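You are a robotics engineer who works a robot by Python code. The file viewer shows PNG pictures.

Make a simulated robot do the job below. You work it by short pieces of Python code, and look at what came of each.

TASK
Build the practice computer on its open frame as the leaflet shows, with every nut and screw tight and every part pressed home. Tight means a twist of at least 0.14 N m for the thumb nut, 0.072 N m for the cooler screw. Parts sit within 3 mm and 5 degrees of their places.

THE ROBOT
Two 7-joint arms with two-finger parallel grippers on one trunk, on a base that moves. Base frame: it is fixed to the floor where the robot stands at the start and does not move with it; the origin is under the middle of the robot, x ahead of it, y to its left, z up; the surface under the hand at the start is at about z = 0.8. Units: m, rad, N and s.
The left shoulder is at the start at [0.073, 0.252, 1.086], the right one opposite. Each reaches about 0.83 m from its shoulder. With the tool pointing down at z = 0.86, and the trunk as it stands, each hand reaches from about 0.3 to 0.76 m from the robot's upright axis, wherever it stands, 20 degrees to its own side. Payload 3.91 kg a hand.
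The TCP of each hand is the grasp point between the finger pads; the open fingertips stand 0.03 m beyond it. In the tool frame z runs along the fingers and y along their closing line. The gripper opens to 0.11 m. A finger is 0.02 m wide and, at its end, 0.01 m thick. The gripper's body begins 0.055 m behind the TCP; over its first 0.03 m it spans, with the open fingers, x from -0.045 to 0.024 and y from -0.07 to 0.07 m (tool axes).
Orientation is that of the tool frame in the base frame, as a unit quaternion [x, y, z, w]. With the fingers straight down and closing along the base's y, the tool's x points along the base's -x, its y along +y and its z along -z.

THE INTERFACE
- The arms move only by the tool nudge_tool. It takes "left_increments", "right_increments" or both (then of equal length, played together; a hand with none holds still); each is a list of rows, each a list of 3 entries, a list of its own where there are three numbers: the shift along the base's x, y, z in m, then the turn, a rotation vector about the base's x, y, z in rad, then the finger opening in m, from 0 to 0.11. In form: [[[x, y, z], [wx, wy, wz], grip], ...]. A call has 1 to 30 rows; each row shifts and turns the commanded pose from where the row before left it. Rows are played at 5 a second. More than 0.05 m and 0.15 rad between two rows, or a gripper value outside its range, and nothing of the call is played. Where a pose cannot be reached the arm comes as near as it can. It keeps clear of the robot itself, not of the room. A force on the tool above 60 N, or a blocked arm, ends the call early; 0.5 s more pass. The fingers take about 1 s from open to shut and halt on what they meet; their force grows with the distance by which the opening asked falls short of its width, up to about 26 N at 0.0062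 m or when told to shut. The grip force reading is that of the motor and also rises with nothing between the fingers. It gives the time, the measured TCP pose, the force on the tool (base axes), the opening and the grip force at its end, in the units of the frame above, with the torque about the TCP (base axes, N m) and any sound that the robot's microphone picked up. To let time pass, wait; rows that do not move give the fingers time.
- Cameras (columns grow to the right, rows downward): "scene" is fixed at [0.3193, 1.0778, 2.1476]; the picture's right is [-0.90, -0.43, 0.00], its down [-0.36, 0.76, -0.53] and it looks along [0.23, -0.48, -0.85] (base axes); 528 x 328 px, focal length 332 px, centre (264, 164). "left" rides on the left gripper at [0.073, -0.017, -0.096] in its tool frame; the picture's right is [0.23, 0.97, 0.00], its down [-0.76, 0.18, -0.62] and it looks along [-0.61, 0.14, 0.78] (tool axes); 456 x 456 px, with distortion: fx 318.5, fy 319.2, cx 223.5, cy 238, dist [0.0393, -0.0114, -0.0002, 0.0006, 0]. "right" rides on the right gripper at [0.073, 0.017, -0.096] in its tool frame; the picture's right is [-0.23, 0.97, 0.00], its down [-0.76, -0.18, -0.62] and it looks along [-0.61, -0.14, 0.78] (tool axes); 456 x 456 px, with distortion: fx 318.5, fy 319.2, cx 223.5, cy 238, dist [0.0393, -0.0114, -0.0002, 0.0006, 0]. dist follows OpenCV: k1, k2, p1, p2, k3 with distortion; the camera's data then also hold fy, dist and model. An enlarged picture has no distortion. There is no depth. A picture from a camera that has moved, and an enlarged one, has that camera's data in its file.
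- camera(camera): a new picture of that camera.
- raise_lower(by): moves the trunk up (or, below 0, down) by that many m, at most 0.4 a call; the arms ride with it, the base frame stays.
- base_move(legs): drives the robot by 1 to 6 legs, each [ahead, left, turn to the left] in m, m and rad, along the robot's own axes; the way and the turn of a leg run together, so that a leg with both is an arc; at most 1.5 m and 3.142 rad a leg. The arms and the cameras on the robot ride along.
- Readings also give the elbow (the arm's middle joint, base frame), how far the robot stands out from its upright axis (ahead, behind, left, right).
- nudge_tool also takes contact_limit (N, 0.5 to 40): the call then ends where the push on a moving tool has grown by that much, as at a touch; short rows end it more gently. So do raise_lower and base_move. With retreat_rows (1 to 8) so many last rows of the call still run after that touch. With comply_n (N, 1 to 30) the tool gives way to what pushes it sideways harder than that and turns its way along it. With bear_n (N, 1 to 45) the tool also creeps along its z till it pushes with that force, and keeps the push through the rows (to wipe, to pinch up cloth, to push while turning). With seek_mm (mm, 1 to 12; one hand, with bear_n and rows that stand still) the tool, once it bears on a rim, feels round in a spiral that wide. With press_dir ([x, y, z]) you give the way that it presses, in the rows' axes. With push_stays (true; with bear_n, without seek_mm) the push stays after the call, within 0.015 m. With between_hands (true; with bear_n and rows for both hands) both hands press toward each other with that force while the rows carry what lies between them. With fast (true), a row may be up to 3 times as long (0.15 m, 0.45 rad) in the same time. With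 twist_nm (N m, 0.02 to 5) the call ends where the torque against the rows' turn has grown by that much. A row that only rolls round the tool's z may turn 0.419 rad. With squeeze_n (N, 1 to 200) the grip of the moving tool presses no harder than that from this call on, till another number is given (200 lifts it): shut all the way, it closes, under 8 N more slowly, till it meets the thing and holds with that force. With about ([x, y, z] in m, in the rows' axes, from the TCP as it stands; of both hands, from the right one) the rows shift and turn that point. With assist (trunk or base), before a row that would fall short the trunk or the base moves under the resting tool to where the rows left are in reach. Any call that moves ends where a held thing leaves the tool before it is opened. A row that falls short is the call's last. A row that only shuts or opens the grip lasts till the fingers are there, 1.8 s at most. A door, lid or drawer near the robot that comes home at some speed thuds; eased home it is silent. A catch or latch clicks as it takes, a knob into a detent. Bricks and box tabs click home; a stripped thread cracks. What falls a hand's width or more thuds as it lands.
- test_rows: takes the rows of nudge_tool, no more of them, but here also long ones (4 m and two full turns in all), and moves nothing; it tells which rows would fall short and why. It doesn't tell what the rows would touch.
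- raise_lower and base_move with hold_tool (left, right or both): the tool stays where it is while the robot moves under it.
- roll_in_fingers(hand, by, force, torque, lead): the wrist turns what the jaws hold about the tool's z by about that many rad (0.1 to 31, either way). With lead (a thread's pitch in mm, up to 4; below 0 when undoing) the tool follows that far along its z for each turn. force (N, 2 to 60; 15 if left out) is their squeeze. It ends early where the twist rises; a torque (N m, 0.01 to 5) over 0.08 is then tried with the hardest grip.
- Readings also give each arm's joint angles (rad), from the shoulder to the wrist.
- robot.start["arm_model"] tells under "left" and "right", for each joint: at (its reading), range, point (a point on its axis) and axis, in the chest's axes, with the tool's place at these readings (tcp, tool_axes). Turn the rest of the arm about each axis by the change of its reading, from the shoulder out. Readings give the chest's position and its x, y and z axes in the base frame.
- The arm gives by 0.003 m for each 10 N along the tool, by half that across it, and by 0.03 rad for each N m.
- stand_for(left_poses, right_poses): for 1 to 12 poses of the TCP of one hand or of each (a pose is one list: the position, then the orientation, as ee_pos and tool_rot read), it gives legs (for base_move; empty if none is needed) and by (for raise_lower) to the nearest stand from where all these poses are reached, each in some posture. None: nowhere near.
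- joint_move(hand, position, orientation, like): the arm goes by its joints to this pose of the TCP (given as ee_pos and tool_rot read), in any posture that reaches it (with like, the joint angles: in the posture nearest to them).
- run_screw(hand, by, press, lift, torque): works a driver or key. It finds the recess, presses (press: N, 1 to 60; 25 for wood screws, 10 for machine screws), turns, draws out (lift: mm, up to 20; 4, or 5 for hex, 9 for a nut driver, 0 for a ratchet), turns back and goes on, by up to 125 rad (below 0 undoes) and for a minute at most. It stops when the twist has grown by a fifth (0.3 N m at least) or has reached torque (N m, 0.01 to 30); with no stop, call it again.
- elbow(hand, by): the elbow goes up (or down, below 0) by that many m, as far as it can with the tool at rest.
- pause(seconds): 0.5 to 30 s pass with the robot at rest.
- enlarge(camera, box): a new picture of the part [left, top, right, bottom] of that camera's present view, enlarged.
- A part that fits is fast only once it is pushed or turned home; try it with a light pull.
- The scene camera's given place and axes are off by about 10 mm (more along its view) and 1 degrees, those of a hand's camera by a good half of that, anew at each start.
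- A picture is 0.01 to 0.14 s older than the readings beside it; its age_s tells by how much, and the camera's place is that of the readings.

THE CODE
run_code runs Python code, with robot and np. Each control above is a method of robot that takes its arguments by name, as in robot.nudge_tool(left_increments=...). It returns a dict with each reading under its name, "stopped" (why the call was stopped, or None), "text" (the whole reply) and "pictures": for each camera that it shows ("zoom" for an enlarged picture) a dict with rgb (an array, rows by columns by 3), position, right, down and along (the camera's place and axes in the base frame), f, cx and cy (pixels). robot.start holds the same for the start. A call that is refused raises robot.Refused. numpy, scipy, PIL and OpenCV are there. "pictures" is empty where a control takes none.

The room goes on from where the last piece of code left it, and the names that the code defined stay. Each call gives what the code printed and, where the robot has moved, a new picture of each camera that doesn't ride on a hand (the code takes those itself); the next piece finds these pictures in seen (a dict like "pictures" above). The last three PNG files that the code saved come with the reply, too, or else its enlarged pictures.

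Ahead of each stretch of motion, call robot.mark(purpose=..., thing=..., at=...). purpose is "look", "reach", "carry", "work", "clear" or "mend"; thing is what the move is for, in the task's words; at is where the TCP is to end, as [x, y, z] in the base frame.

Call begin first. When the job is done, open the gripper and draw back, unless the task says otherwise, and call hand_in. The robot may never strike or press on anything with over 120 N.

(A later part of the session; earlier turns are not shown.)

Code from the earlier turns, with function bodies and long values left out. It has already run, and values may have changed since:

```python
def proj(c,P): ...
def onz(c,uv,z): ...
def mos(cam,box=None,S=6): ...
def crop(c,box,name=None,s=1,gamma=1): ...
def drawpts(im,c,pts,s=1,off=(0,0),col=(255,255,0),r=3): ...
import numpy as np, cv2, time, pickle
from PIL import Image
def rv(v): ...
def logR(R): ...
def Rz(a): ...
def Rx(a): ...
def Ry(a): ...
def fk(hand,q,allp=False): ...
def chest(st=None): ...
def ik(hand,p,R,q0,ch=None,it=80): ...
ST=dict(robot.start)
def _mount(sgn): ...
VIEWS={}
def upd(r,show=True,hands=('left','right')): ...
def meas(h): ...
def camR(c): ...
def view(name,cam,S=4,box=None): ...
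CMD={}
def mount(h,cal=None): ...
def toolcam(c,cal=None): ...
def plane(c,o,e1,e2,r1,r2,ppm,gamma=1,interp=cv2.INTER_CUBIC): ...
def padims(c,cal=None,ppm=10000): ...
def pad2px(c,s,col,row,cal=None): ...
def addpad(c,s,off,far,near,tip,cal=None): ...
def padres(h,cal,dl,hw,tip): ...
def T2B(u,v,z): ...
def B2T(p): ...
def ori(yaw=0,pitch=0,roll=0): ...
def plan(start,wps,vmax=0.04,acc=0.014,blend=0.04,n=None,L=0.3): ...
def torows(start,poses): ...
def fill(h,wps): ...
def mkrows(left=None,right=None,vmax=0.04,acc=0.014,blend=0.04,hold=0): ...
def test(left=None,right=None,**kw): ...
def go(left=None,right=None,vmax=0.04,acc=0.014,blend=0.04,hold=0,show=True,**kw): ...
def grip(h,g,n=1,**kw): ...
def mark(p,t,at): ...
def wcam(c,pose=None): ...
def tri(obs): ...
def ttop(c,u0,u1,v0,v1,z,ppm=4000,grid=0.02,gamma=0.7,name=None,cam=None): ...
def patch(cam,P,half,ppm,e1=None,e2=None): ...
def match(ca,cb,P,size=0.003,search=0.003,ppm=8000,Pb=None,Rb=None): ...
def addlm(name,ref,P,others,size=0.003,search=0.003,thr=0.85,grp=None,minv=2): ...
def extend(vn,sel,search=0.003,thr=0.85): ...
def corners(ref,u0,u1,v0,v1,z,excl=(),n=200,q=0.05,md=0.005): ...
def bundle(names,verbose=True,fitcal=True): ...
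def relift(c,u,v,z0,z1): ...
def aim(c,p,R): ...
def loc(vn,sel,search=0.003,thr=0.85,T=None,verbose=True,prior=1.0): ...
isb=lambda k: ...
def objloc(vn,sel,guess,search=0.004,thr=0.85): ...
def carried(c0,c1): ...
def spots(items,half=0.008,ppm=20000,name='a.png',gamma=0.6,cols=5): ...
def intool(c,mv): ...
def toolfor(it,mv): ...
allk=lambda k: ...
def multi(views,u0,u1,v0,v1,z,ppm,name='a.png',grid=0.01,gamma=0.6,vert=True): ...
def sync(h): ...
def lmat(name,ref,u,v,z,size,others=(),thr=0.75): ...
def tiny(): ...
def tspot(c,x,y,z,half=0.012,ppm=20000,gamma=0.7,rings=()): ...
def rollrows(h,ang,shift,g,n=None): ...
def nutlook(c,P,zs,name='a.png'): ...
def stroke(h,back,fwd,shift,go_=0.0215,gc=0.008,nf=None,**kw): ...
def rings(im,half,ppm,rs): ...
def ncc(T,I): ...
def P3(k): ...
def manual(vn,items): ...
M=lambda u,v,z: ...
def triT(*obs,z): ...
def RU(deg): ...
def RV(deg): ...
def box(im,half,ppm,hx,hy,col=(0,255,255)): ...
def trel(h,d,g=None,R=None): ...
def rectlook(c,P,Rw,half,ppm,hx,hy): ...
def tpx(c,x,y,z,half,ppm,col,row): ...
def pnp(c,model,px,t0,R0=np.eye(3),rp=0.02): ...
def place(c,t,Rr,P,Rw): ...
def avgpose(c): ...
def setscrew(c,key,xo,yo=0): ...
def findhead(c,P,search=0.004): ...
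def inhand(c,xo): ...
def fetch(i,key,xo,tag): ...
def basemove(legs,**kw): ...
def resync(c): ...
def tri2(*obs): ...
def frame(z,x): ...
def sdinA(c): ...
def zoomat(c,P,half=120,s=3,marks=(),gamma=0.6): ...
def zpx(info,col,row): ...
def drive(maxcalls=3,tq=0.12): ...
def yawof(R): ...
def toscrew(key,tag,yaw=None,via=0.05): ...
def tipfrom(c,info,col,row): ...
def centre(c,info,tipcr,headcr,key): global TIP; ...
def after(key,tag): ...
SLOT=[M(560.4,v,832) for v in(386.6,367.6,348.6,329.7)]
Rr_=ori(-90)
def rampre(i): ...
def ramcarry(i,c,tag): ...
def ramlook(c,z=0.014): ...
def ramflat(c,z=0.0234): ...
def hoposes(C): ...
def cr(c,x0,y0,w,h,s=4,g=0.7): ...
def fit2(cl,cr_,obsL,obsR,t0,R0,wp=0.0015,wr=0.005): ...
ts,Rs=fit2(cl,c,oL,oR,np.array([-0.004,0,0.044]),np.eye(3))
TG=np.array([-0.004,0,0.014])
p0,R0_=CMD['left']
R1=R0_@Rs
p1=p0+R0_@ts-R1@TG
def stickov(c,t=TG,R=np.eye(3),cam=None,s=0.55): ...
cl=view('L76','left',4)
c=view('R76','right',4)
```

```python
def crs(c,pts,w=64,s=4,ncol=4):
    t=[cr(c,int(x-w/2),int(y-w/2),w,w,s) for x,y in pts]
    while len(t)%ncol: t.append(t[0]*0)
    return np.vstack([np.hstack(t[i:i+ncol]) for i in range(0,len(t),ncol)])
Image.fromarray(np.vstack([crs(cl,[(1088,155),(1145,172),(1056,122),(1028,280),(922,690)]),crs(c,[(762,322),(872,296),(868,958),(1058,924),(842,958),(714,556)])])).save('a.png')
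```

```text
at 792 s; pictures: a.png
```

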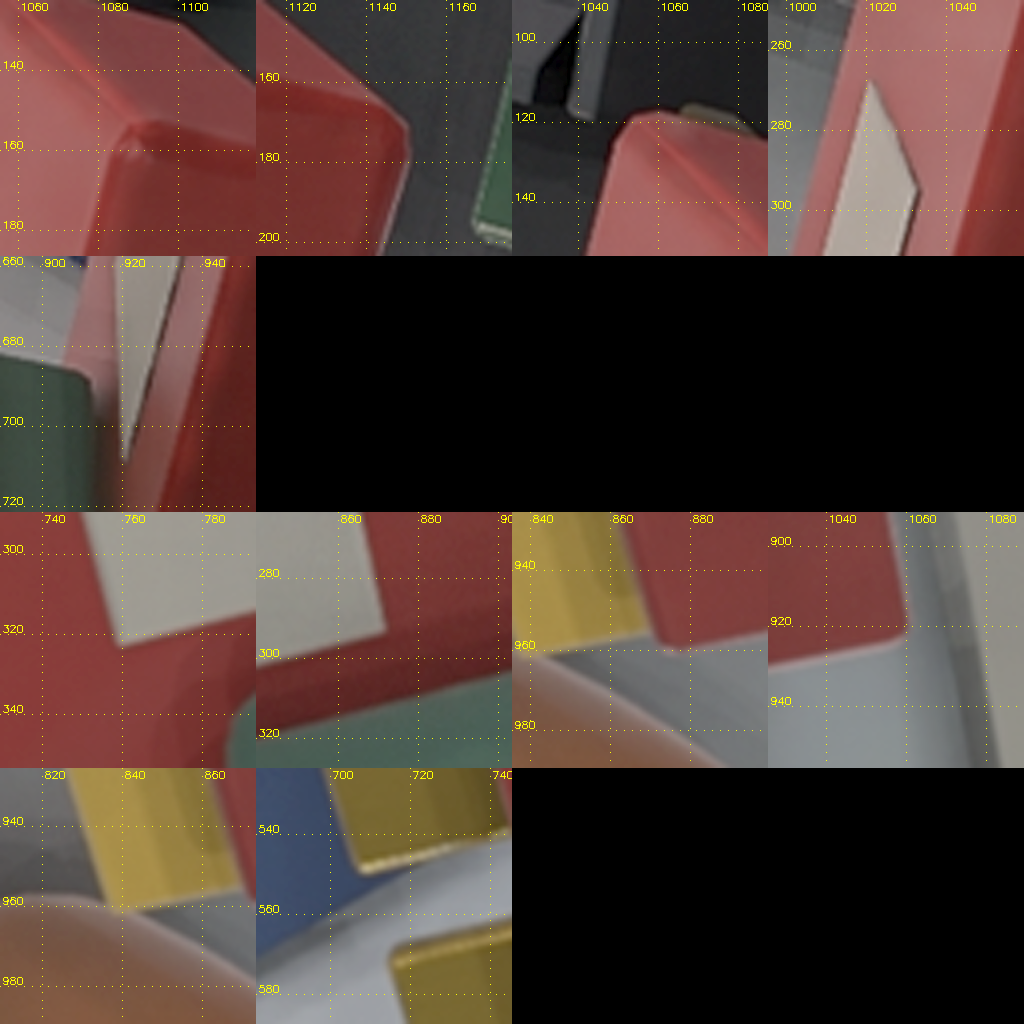

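```python
oL=[((66.67,-2.6,0),(1087.5,150.5)),((66.67,2.6,0),(1153,168)),((66.67,-2.6,26.5),(1052,116.5)),((15,-2.65,6.6),(920.5,709)),((55.1,-2.65,6.6),(1033,295)),((55.1,-2.65,19.),(1021,267))]
oR=[((15,-2.65,6.6),(872.5,293.5)),((15,-2.65,19),(759,323.5)),((-66.67,-2.6,26.5),(872,961)),((-66.67,-2.6,0),(1061,923.5))]
ts,Rs=fit2(cl,c,oL,oR,TG,np.eye(3))
print([ (k,(B2T(avgpose(v)[0])*1e3).round(0).tolist()) for k,v in VIEWS.items() if v.get('cam') in('left','right') and k[0] in 'RL' and k[1:].isdigit() and (int(k[1:])>=30 or k[0]=='L')])
tiny()
```

```text
res [ 0.1 -0.4 -0.8  0.4 -0.4 -0.9 -0.3 -0.   0.9  0.5  0.6  0.5  0.5 -0.3 -0.8  0.1  1.6  0.1 -1.2  0.3  0.4 -0.8  0.8  0.2 -1.  -0.1]
rel corr [ 0.6 -1.2  1.2  0.8 -4.9 -0.4]
t [-3.2  -0.35 14.02] rot mrad [ 4.8 -1.8  3.1]
[('L0', [433.0, 344.0, 1056.0]), ('L1', [601.0, 655.0, 1056.0]), ('L2', [419.0, 685.0, 1020.0]), ('L3', [473.0, 736.0, 901.0]), ('L4', [477.0, 735.0, 849.0]), ('L5', [477.0, 735.0, 893.0]), ('L6', [525.0, 450.0, 878.0]), ('L7', [500.0, 522.0, 989.0]), ('R30', [564.0, 450.0, 863.0]), ('R31', [564.0, 450.0, 858.0]), ('R32', [565.0, 449.0, 869.0]), ('R33', [565.0, 450.0, 862.0]), ('L8', [656.0, 639.0, 896.0]), ('L9', [565.0, 451.0, 888.0]), ('L10', [564.0, 451.0, 877.0]), ('R34', [700.0, 272.0, 857.0]), ('R35', [699.0, 273.0, 844.0]), ('R36', [527.0, 409.0, 886.0]), ('R41', [760.0, 328.0, 946.0]), ('R42', [840.0, 328.0, 945.0]), ('R43', [855.0, 304.0, 834.0]), ('R44', [757.0, 328.0, 939.0]), ('L11', [636.0, 550.0, 1015.0]), ('R45', [795.0, 385.0, 831.0]), ('R46', [793.0, 387.0, 831.0]), ('R47', [791.0, 380.0, 860.0]), ('R48', [642.0, 384.0, 976.0]), ('L12', [639.0, 479.0, 1035.0]), ('L13', [641.0, 421.0, 985.0]), ('R49', [642.0, 384.0, 975.0]), ('L14', [643.0, 422.0, 984.0]), ('R50', [641.0, 320.0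, 1004.0]), ('L15', [602.0, 410.0, 1045.0]), ('R51', [593.0, 235.0, 939.0]), ('L16', [600.0, 409.0, 1036.0]), ('R52', [593.0, 235.0, 939.0]), ('L17', [601.0, 412.0, 1024.0]), ('R53', [592.0, 235.0, 939.0]), ('L18', [523.0, 490.0, 1042.0]), ('L19', [526.0, 487.0, 1025.0]), ('L20', [530.0, 413.0, 1041.0]), ('L21', [526.0, 413.0, 1024.0]), ('L22', [601.0, 490.0, 1042.0]), ('L23', [601.0, 489.0, 1024.0]), ('L24', [643.0, 424.0, 1024.0]), ('R54', [643.0, 316.0, 1048.0]), ('R55', [644.0, 382.0, 1016.0]), ('R56', [644.0, 383.0, 1015.0]), ('R57', [867.0, 323.0, 835.0]), ('L25', [468.0, 908.0, 914.0]), ('R58', [846.0, 316.0, 899.0]), ('L26', [458.0, 920.0, 835.0]), ('R59', [688.0, -10.0, 959.0]), ('L27', [565.0, 450.0, 918.0]), ('L28', [564.0, 451.0, 907.0]), ('L29', [564.0, 451.0, 907.0]), ('L30', [564.0, 451.0, 907.0]), ('R60', [682.0, -10.0, 882.0]), ('R61', [622.0, 161.0, 929.0]), ('R62', [656.0, 115.0, 900.0]), ('R63', [662.0, 120.0, 837.0]), ('R70', [662.0, 120.0, 837.0]), ('R71', [662.0, 120.0, 837.0]), ('R72', [663.0, 120.0, 865.0]), ('R73', [720.0, 318.0, 907.0]), ('L73', [683.0, 376.0, 929.0]), ('L74', [689.0, 361.0, 906.0]), ('R74', [720.0, 318.0, 907.0]), ('L75', [687.0, 360.0, 906.0]), ('L76', [687.0, 360.0, 906.0]), ('R76', [720.0, 303.0, 924.0])]
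at 792 s; pictures: t.png
```

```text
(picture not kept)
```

```python
a=ttop(VIEWS['L27'],0.48,0.65,0.36,0.50,0.868,4000,0.01)
b=ttop(VIEWS['L13'],0.48,0.65,0.36,0.50,0.868,4000,0.01)
Image.fromarray(np.hstack([a,b])).save('a.png')
Image.fromarray(VIEWS['R61']['rgb'][::2,::2]).save('b.png')
Image.fromarray(VIEWS['R51']['rgb'][::2,::2]).save('c.png')
```

```text
at 792 s; pictures: a.png, b.png, c.png
```

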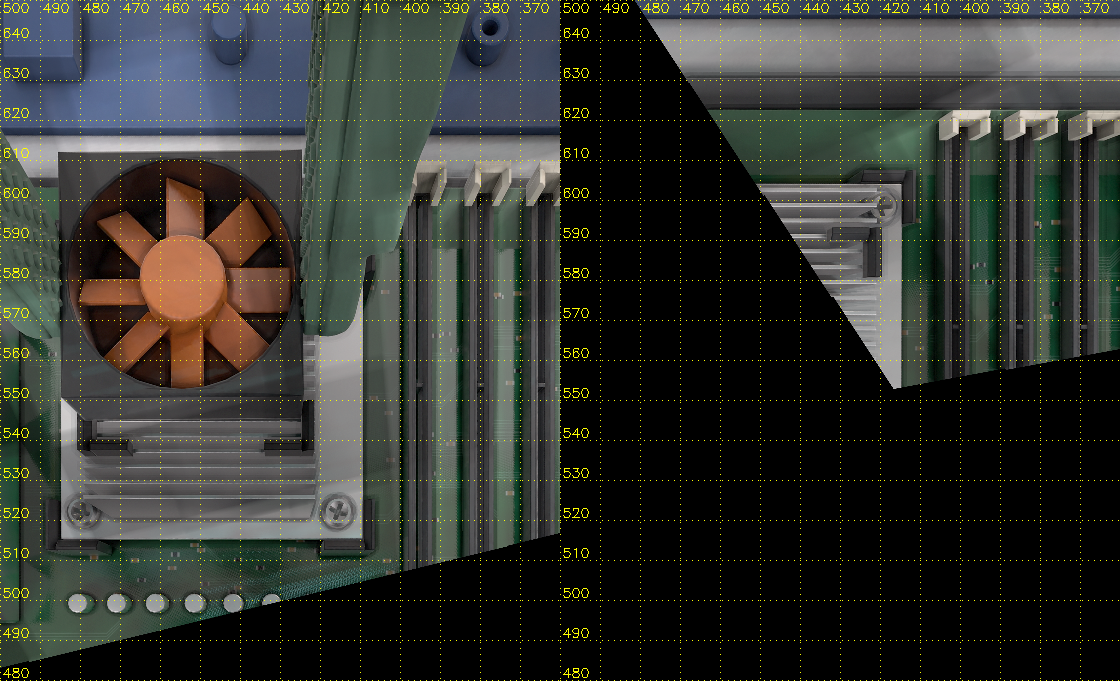

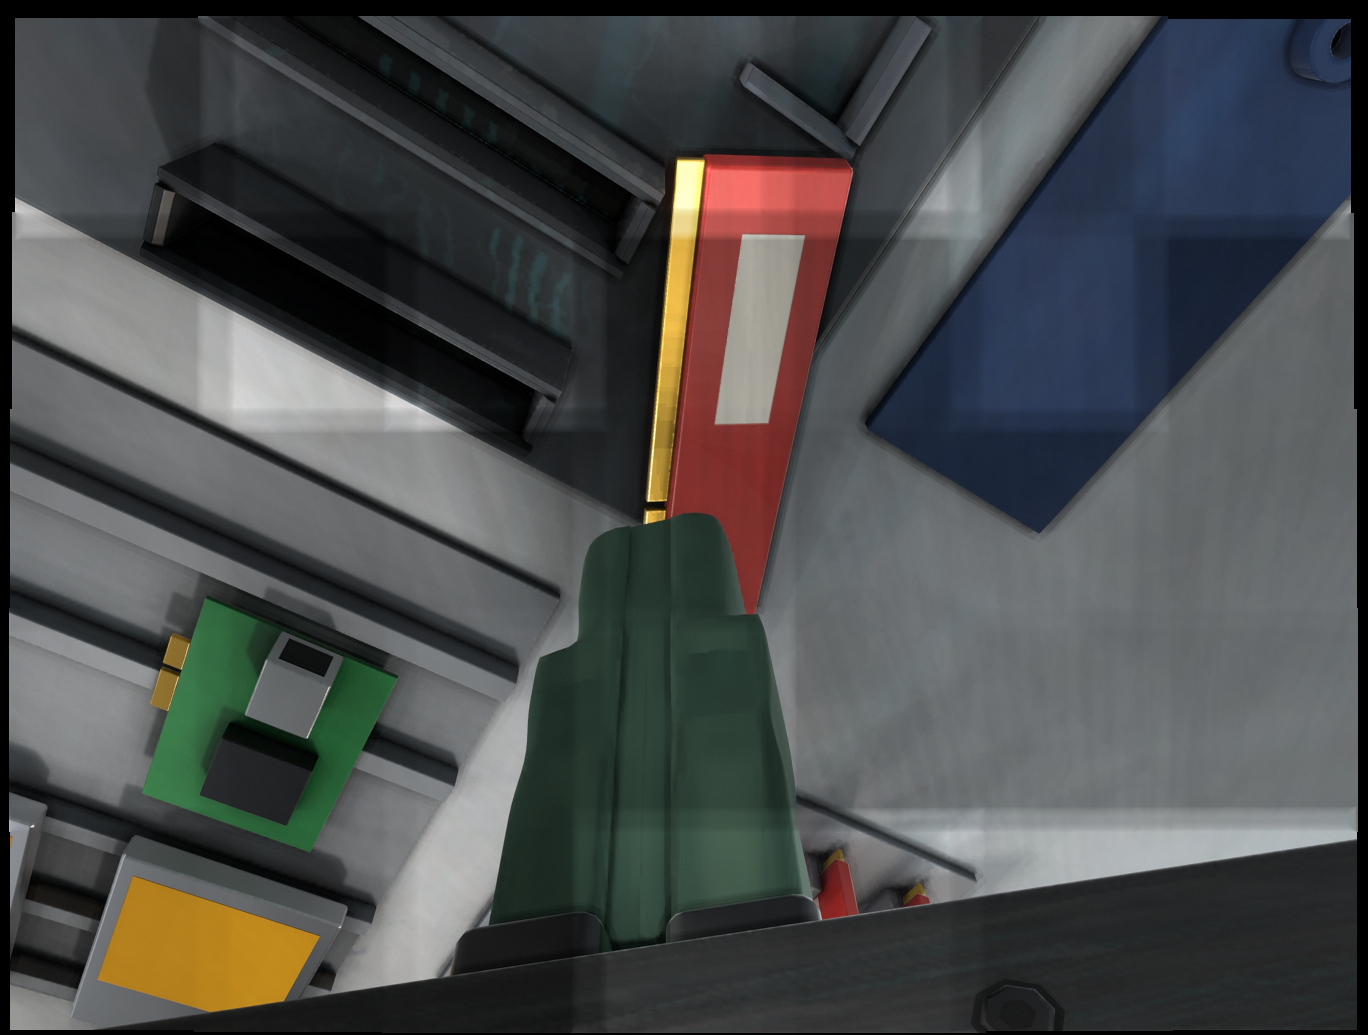

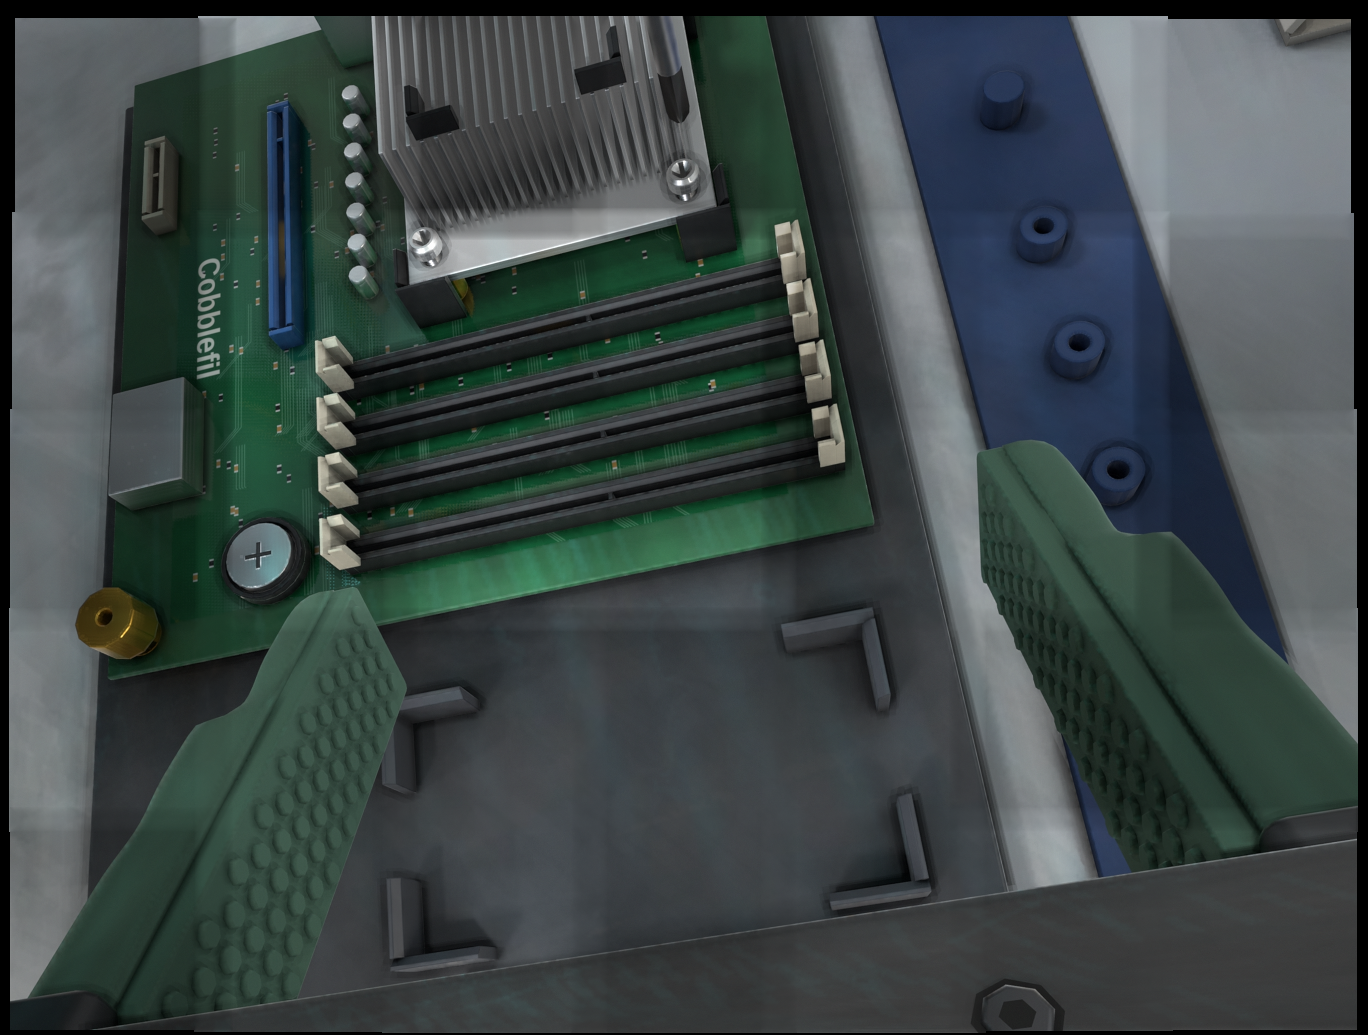

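```python
HS=0.0313
def slotpose(i,t,R,gap):
    "tool pose with the stick's gold edge gap above the slot top"
    Rt=ori(0)@R.T
    return SLOT[i]+[0,0,HS+gap]-Rt@t,Rt
tp,Rt=slotpose(0,ts,Rs,0.013)
print(B2T(tp)*1e3,B2T(SLOT[0])*1e3)
mark('carry','memory stick',tp-[0,0,0.018])
pr_=CMD['right'][0]
L=[(tp+T2B(0.03,-0.008,0.02),Rt),(tp,Rt)]
Rr=[(pr_+T2B(0,-0.06,0.015),None,0.03),(rampre(1)+T2B(0,0.04,0.03),Rr_,0.022),(rampre(1),Rr_,0.022)]
print(test(left=L,right=Rr))
go(left=L,right=Rr,vmax=0.028,acc=0.007,blend=0.03)
cl=view('L77','left',6);loc('L77',isb,thr=0.8)
Image.fromarray(cl['rgb'][::2,::2]).save('a.png');print(ST['left_width'])
```

```text
[557.2247 386.8731 890.3255] [560.4 386.6 832. ]
19 rows: every row is in reach
{'stopped': None, 'text': 'every row is in reach', 'every row is in reach': '', 'pictures': {}}
t 797.2 stopped: None
   left joints allow a turn about the tool's z of : [4.712, -1.222]
   right joints allow a turn about the tool's z of : [4.014, -1.92]
   stops so far : 1, the hardest at 61 N
   left [0.6129, 0.2905, 0.8884] F [0.3, -0.8, -0.5] M [0.01, 0.01, -0.01] w 0.0046 gf 15.9
   right [0.706, -0.126, 0.8807] F [0.6, -0.1, -0.1] M [0.01, 0.0, -0.02] w 0.0226 gf 0.1
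   err left uvz mm [-0.  -0.2 -1.9] mrad [-11.   4.   7.] at uvz [0.5572 0.3867 0.8884]
   err right uvz mm [-0.5  0.7  0.1] mrad [-3. -3.  3.] at uvz [ 0.7171 -0.009   0.8807]
L77 n 10 med 0.26 out 0 vs reading [-0.7 -0.  -0.1  0.4 -0.2 -0. ] | uvz [556.46 387.21 886.66] true-cmd [-0.76  0.33 -3.67] [-12.    3.2   6.7]
0.0046
at 797 s; pictures: scene, a.png
```

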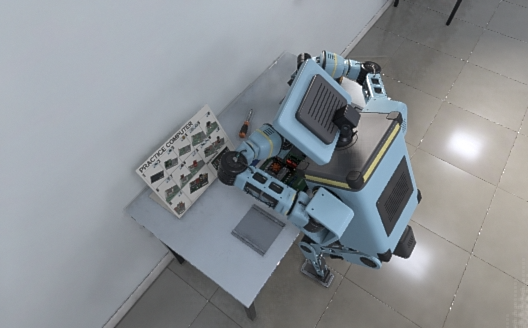

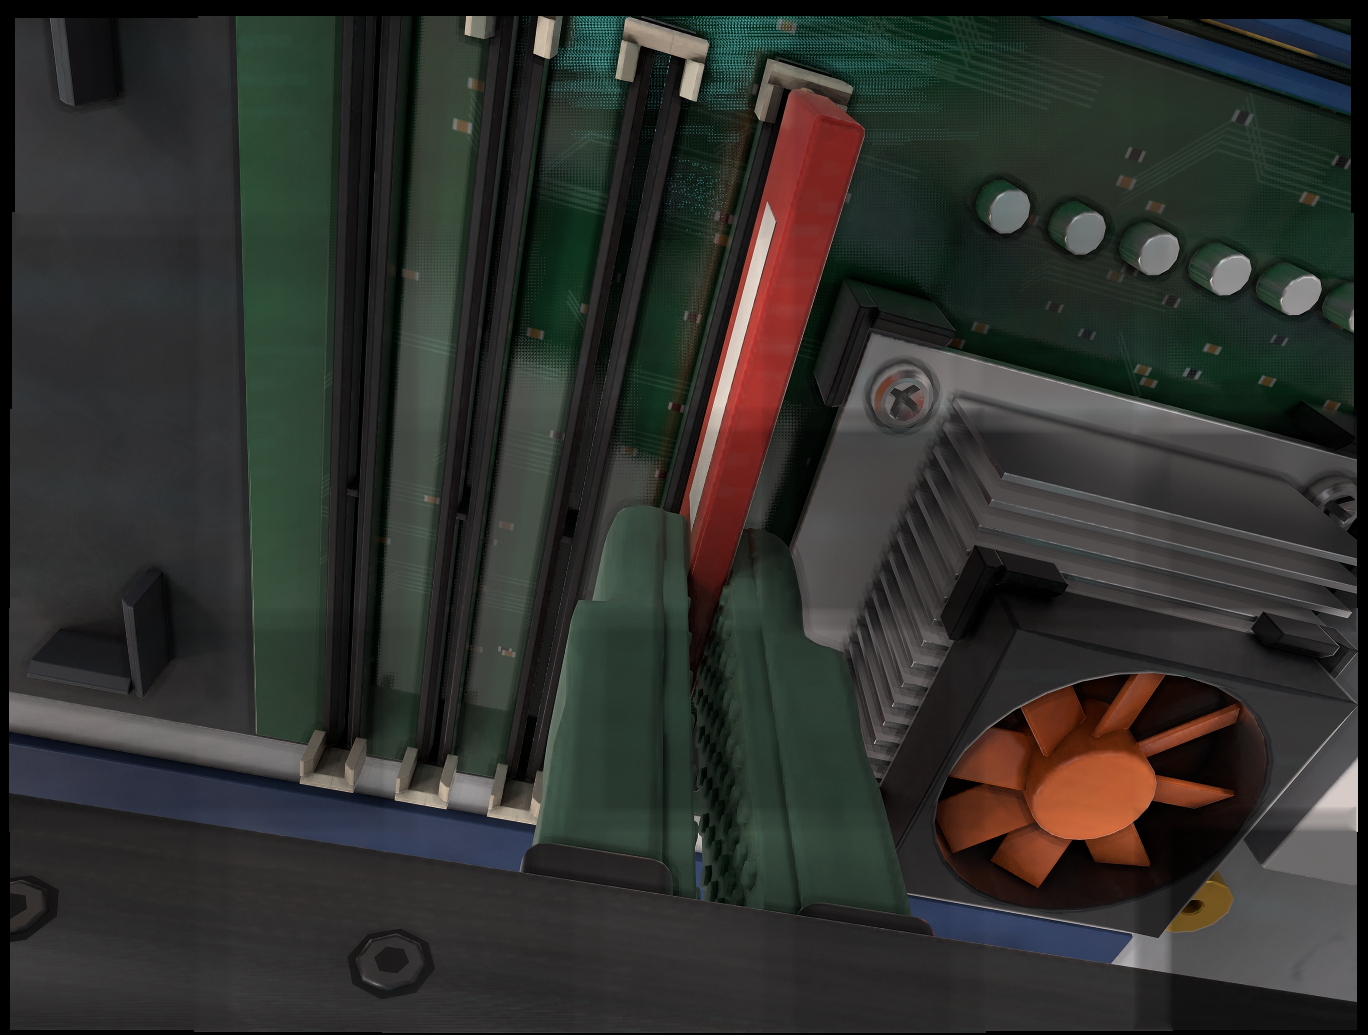

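```python
Image.fromarray(stickov(cl,ts,Rs)[100:1200,1250:1850]).save('a.png')
a=ttop(cl,0.485,0.635,0.32,0.40,0.832,7000,0.01)
b=ttop(cl,0.485,0.635,0.32,0.40,0.839,7000,0.01)
for i in range(4):
    v=B2T(SLOT[i])[1]
    for im in(a,b): im[::3,int(round((0.40-v)*7000))]=(0,255,255)
for u in(0.5604-0.0667,0.5604+0.0667):
    for im in(a,b): im[int(round((0.635-u)*7000)),::3]=(0,255,255)
Image.fromarray(np.hstack([a,b])).save('b.png')
def stickw(c,t,R):
    p,Rt=c['pose']
    for q in[(66.67,0,31.3),(0,0,31.3),(-66.67,0,31.3),(0,0,0)]: print(q,(B2T(p+Rt@(t+R@np.array(q)/1e3))*1e3).round(2))
stickw(cl,ts,Rs)
```

```text
(66.67, 0, 31.3) [492.83 385.96 841.54]
(0, 0, 31.3) [559.49 386.41 841.33]
(-66.67, 0, 31.3) [626.16 386.86 841.12]
(0, 0, 0) [559.59 386.79 872.63]
at 797 s; pictures: a.png, b.png
```

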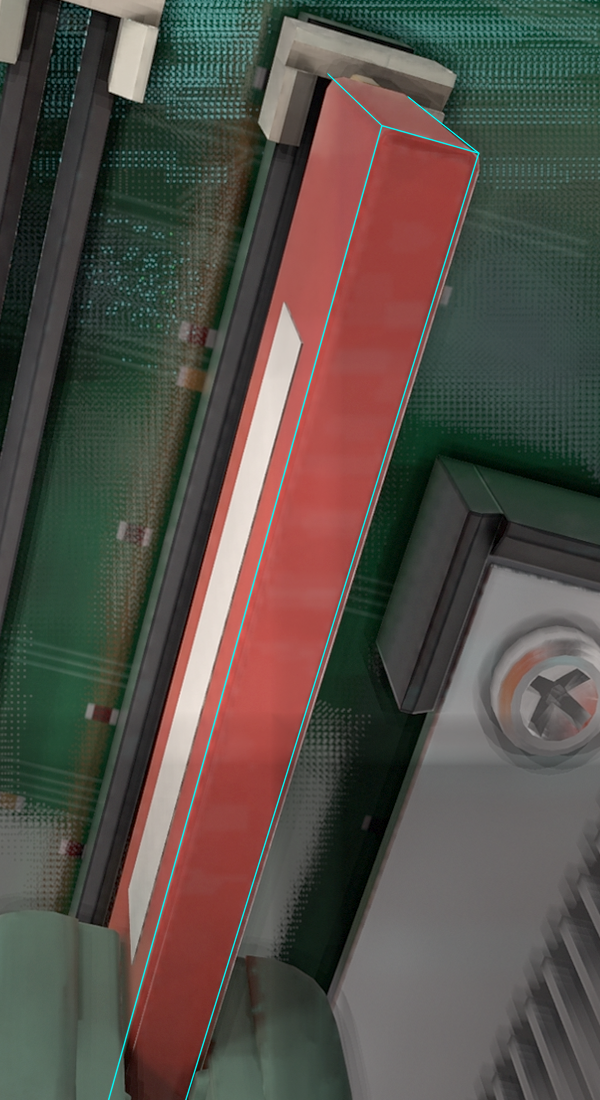

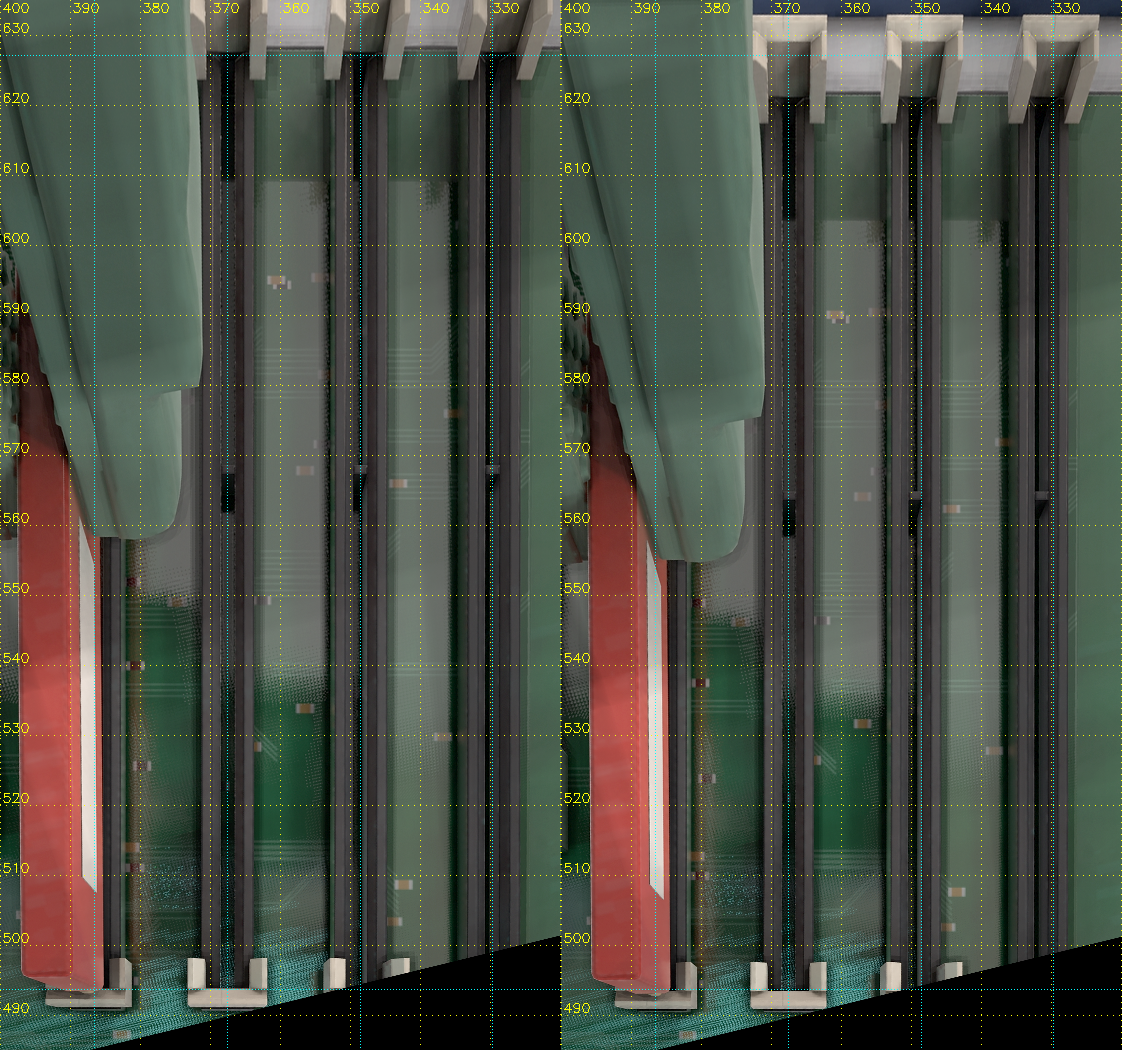

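```python
ts=np.array([-0.0034,-0.0001,0.0140]);Rs=rv([0.002,-0.002,0.002])
p,R=place(cl,ts,Rs,SLOT[0]+[0,0,HS+0.003],ori(0))
go(left=[(p+[0,0,0.004],R),(p,R)],vmax=0.003,acc=0.002,blend=0.002,show=False,contact_limit=5)
print(LAST['stopped'] if 'stopped' in LAST else None)
cl=view('L78','left',6);loc('L78',isb,thr=0.8);stickw(cl,ts,Rs)
Image.fromarray(stickov(cl,ts,Rs)[50:700,1250:1850]).save('a.png');print(ST['left_wrist_force'])
```

```text
stopped in row 4 (left hand): the force on the tool changed by as much as was asked; the commanded pose now lies on the row's line, as far along as the tool got
L78 n 10 med 0.29 out 0 vs reading [-0.1  0.2  0.4  0.3 -0.3  0.9] | uvz [557.53 386.25 882.6 ] true-cmd [-0.17  1.2  -1.2 ] [-7.9  2.4  5.6]
(66.67, 0, 31.3) [494.26 386.45 837.25]
(0, 0, 31.3) [560.93 386.37 837.3 ]
(-66.67, 0, 31.3) [627.6  386.29 837.35]
(0, 0, 0) [560.91 386.24 868.6 ]
[1.2, -0.6, 0.5]
at 799 s; pictures: scene, a.png
```

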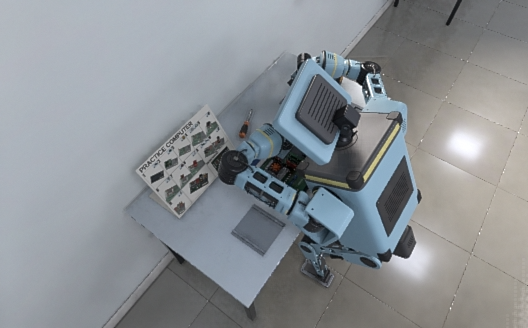

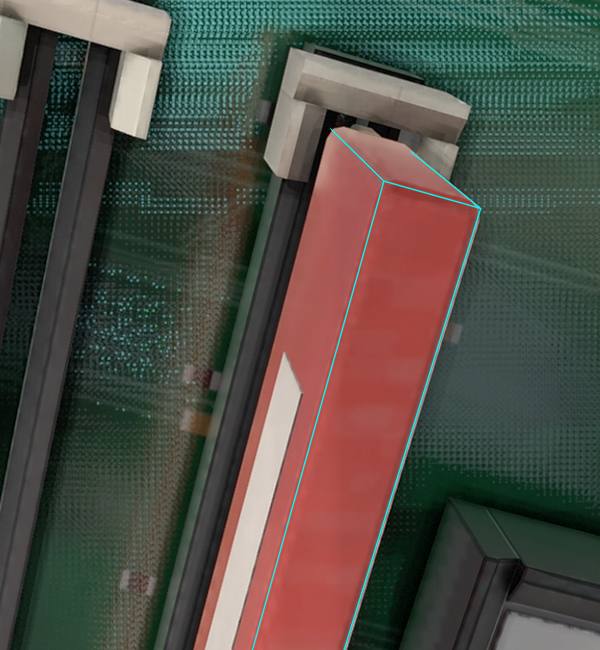

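```python
vs=[VIEWS[k] for k in('L78','R51','L13','L76')]
loc('L76',isb,thr=0.75)
rows=[]
for z in(0.8417,):
    rows.append(np.hstack([ttop(v,0.618,0.640,0.338,0.378,z,14000,0.005) for v in vs[:2]]))
    rows.append(np.hstack([ttop(v,0.618,0.640,0.338,0.378,z,14000,0.005) for v in vs[2:]]))
    rows.append(np.hstack([ttop(v,0.484,0.506,0.358,0.398,z,14000,0.005) for v in vs[:2]]))
Image.fromarray(np.vstack(rows)).save('a.png')
```

```text
no landmarks
Traceback (most recent call last):
  File "code128", line 8, in <module>
    Image.fromarray(np.vstack(rows)).save('a.png')
                    ~~~~~~~~~^^^^^^
ValueError: all the input array dimensions except for the concatenation axis must match exactly, but along dimension 1, the array at index 0 has size 1120 and the array at index 2 has size 1122
at 799 s; pictures: none, as the robot has not moved
```

```python
def vst(rows):
    w=max(r.shape[1] for r in rows);return np.vstack([np.pad(r,((0,0),(0,w-r.shape[1]),(0,0))) for r in rows])
def hst(cols):
    h=max(r.shape[0] for r in cols);return np.hstack([np.pad(r,((0,h-r.shape[0]),(0,0),(0,0))) for r in cols])
Image.fromarray(vst(rows)).save('a.png')
```

```text
at 799 s; pictures: a.png
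```

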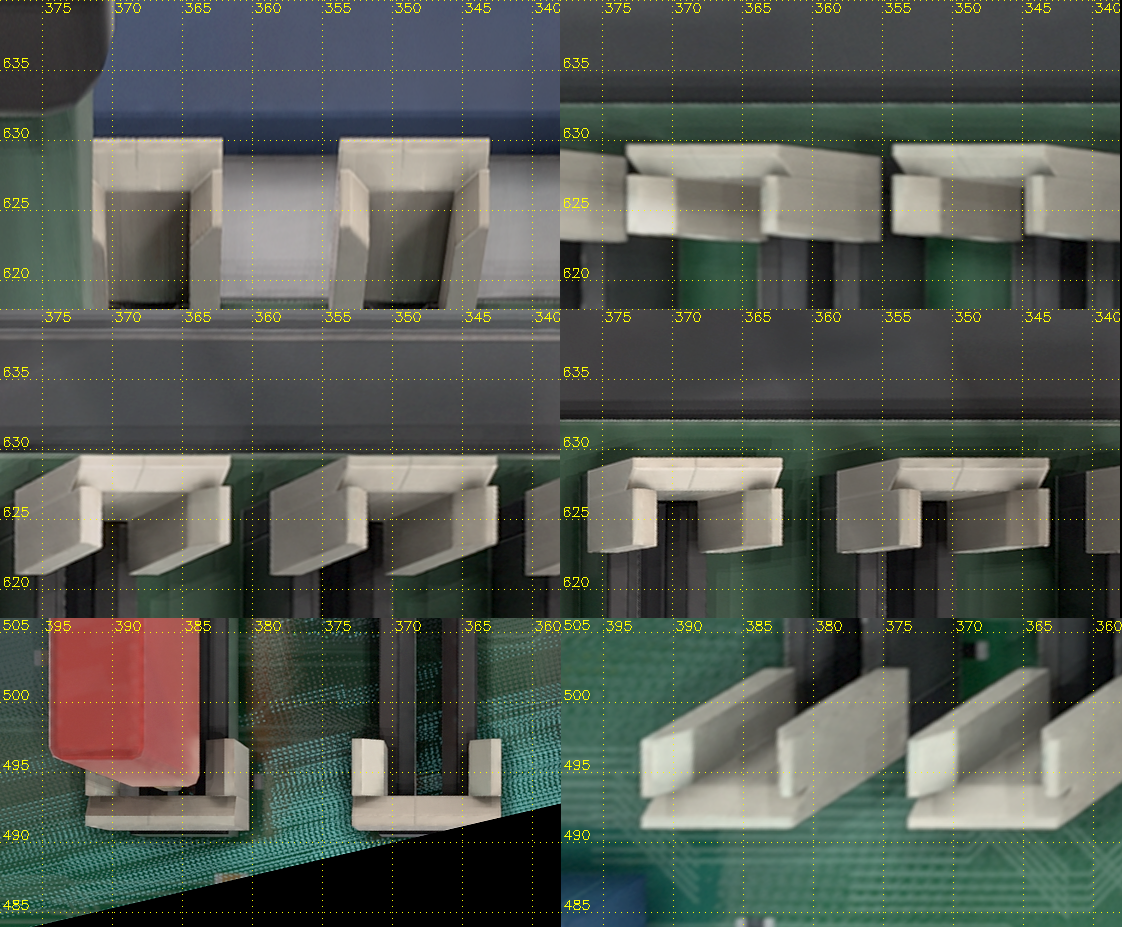

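```python
for i in range(4): SLOT[i]=M(560.3,B2T(SLOT[i])[1]*1e3,832)
p,R=place(cl,ts,Rs,SLOT[0]+[0,0,HS+0.004],ori(0))
print((B2T(p-CMD['left'][0])*1e3).round(2))
mark('work','memory stick',p-[0,0,0.009])
go(left=[(p,R),(p-[0,0,0.012],R)],vmax=0.0012,acc=0.001,blend=0.0005,contact_limit=8)
cl=view('L79','left',6);loc('L79',isb,thr=0.8);stickw(cl,ts,Rs)
Image.fromarray(stickov(cl,ts,Rs)[50:700,1250:1850]).save('a.png')
```

```text
[-0.6   0.41 -1.3 ]
t 800.5 stopped: stopped in row 6 (left hand): the force on the tool changed by as much as was asked; the commanded pose now lies on the row's line, as far along as the tool got
   left joints allow a turn about the tool's z of : [4.712, -1.222]
   stops so far : 1, the hardest at 61 N
   stopped in row 6 (left hand) : the force on the tool changed by as much as was asked; the commanded pose now lies on the row's line, as far along as the tool got
   left [0.6129, 0.2899, 0.882] F [2.3, -1.7, -0.3] M [-0.06, -0.06, -0.01] w 0.0046 gf 16.3
   err left uvz mm [ 0.2  0.6 11.5] mrad [-9. -6.  5.] at uvz [0.5573 0.3861 0.882 ]
L79 n 9 med 0.29 out 0 vs reading [-0.7 -0.1 -0.   0.5 -0.2  0.2] | uvz [557.06 386.33 881.11] true-cmd [-0.27  0.22 -0.89] [-8.1 -7.5  6.5]
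(66.67, 0, 31.3) [494.21 386.19 835.17]
(0, 0, 31.3) [560.88 386.26 835.83]
(-66.67, 0, 31.3) [627.55 386.33 836.5 ]
(0, 0, 0) [560.57 386.26 867.13]
at 801 s; pictures: scene, a.png
```

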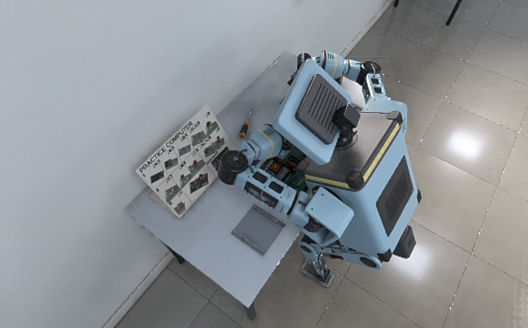

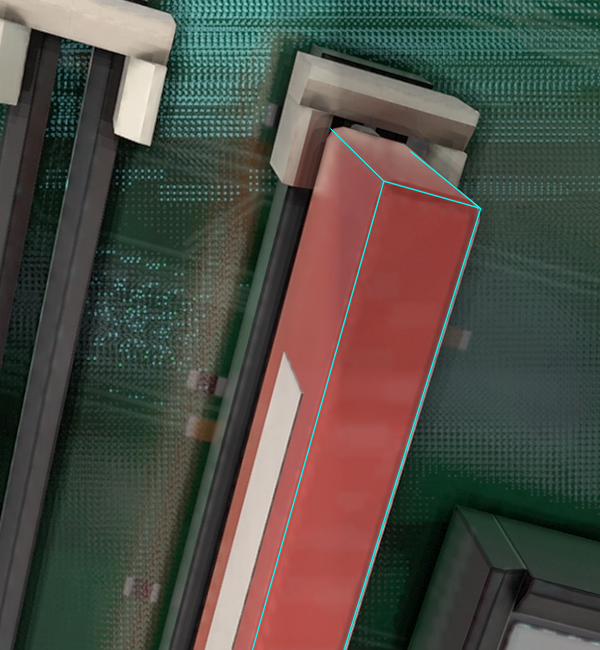

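```python
r=robot.pause(seconds=1.0);print(r['text'][:900])
print(B2T(r['left_mean force']),B2T(r['left_moment']))
cl=view('L80','left',6);loc('L80',isb,thr=0.8);stickw(cl,ts,Rs)
Image.fromarray(cr(cl,1490,80,280,220,4,0.6)).save('a.png')
Image.fromarray(cl['rgb'][::2,::2]).save('b.png')
```

```text
t: 801.5
left_ee_pos: [0.6127, 0.2901, 0.8822]
left_tool_rot: [0.08, 0.997, 0.0, 0.005]
left_wrist_force: [5.9, -2.8, 0.0]
left_mean force: [4.63, -1.77, -0.43]
left_moment: [-0.1, -0.28, 0.0]
left_width: 0.0046
left_finger_force: 15.6
left_joint angles: [2.335, 0.215, -1.82, 2.061, 1.669, -1.295, 1.812]
left_elbow: [0.697, 0.5747, 1.1525]
right_ee_pos: [0.7065, -0.1261, 0.8805]
right_tool_rot: [0.762, 0.648, 0.0, 0.002]
right_wrist_force: [-0.6, 0.5, -0.5]
right_mean force: [-0.03, 0.34, -0.04]
right_moment: [-0.01, -0.03, -0.03]
right_width: 0.0226
right_finger_force: 0.1
right_joint angles: [1.778, 1.08, -1.173, 1.684, -1.714, 1.691, -1.012]
right_elbow: [0.4121, -0.2169, 1.0411]
trunk travel left (down, up): [-0.35, 0.164]
robot x, y, heading: [0.2605, 0.3478, -0.165]
stands out: [0.579, 0.306, 0.362, 0.606]
chest position: [0.3124, 0.3407, 1.0965]
chest axes: [[0.8475, -0.1425, -0.5
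[ 4.8569 -0.99   -0.43  ] [-0.0529 -0.2926  0.    ]
L80 n 9 med 0.33 out 0 vs reading [-0.3  0.3  0.4  0.6 -0.7  0.8] | uvz [556.97 386.46 881.19] true-cmd [-0.35  0.35 -0.81] [-8.4 -8.2  7.4]
(66.67, 0, 31.3) [494.16 386.25 835.21]
(0, 0, 31.3) [560.83 386.38 835.92]
(-66.67, 0, 31.3) [627.49 386.51 836.62]
(0, 0, 0) [560.5  386.4  867.21]
at 802 s; pictures: scene, a.png, b.png
```

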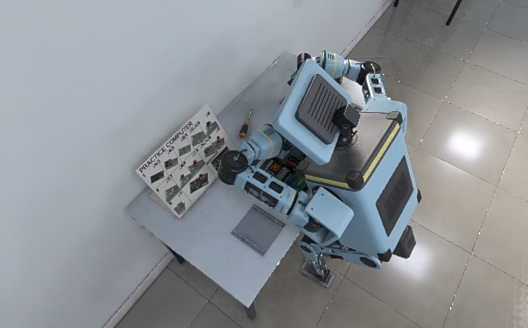

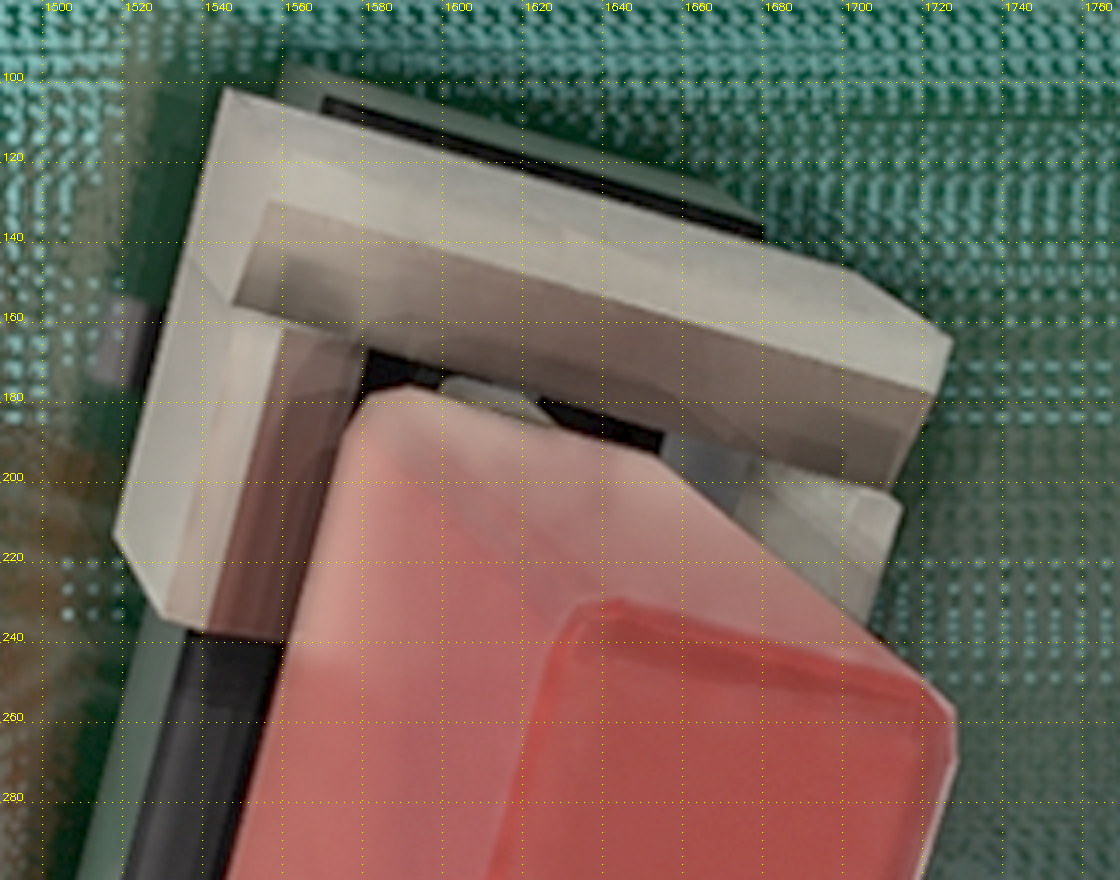

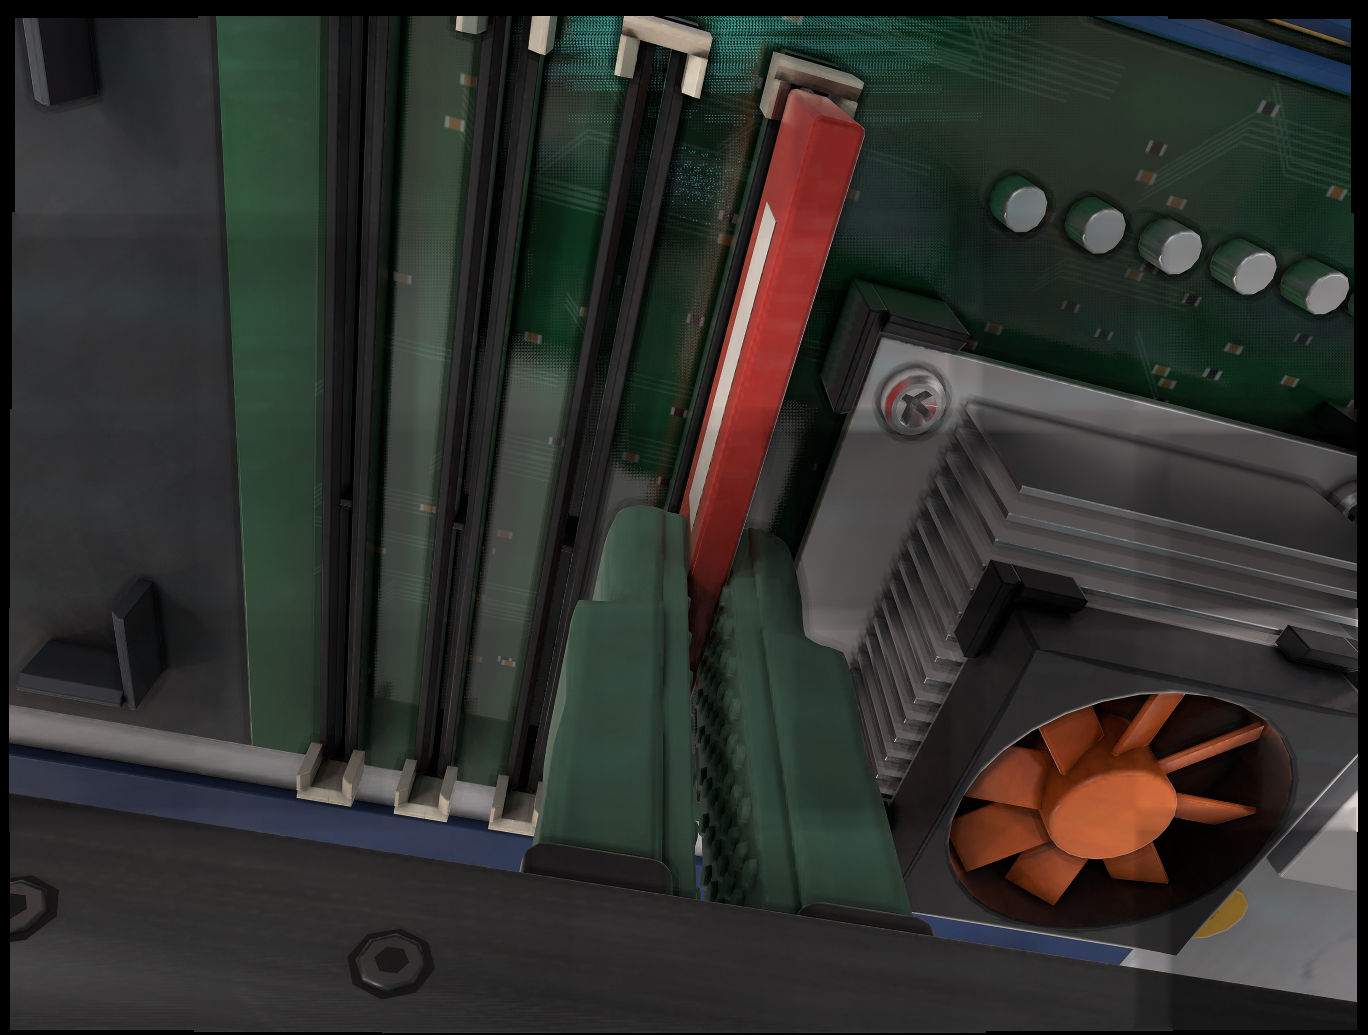

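```python
p=CMD['left'][0]+T2B(0.0008,-0.0001,0)
go(left=[(p-[0,0,0.0005],None),(p-[0,0,0.012],None)],vmax=0.0012,acc=0.001,blend=0.0005,contact_limit=12)
cl=view('L81','left',6);loc('L81',isb,thr=0.8);stickw(cl,ts,Rs)
Image.fromarray(stickov(cl,ts,Rs)[50:700,1250:1850]).save('a.png')
```

```text
t 804.3 stopped: stopped in row 11 (left hand): the force on the tool changed by as much as was asked; the commanded pose now lies on the row's line, as far along as the tool got
   left joints allow a turn about the tool's z of : [4.712, -1.222]
   stops so far : 1, the hardest at 61 N
   stopped in row 11 (left hand) : the force on the tool changed by as much as was asked; the commanded pose now lies on the row's line, as far along as the tool got
   left [0.6141, 0.29, 0.8785] F [0.4, -0.2, 1.5] M [0.02, 0.0, -0.03] w 0.0046 gf 15.8
   err left uvz mm [0.4 0.4 8.5] mrad [-6. -1.  5.] at uvz [0.5585 0.3864 0.8785]
L81 n 9 med 0.29 out 0 vs reading [-0.7 -0.5 -0.1  0.2 -0.4  0.6] | uvz [557.33 386.15 876.75] true-cmd [-1.16 -0.25 -1.75] [-4.6 -2.6  6.3]
(66.67, 0, 31.3) [494.26 386.19 831.12]
(0, 0, 31.3) [560.93 386.24 831.46]
(-66.67, 0, 31.3) [627.6  386.29 831.8 ]
(0, 0, 0) [560.77 386.14 862.76]
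at 804 s; pictures: scene, a.png
```

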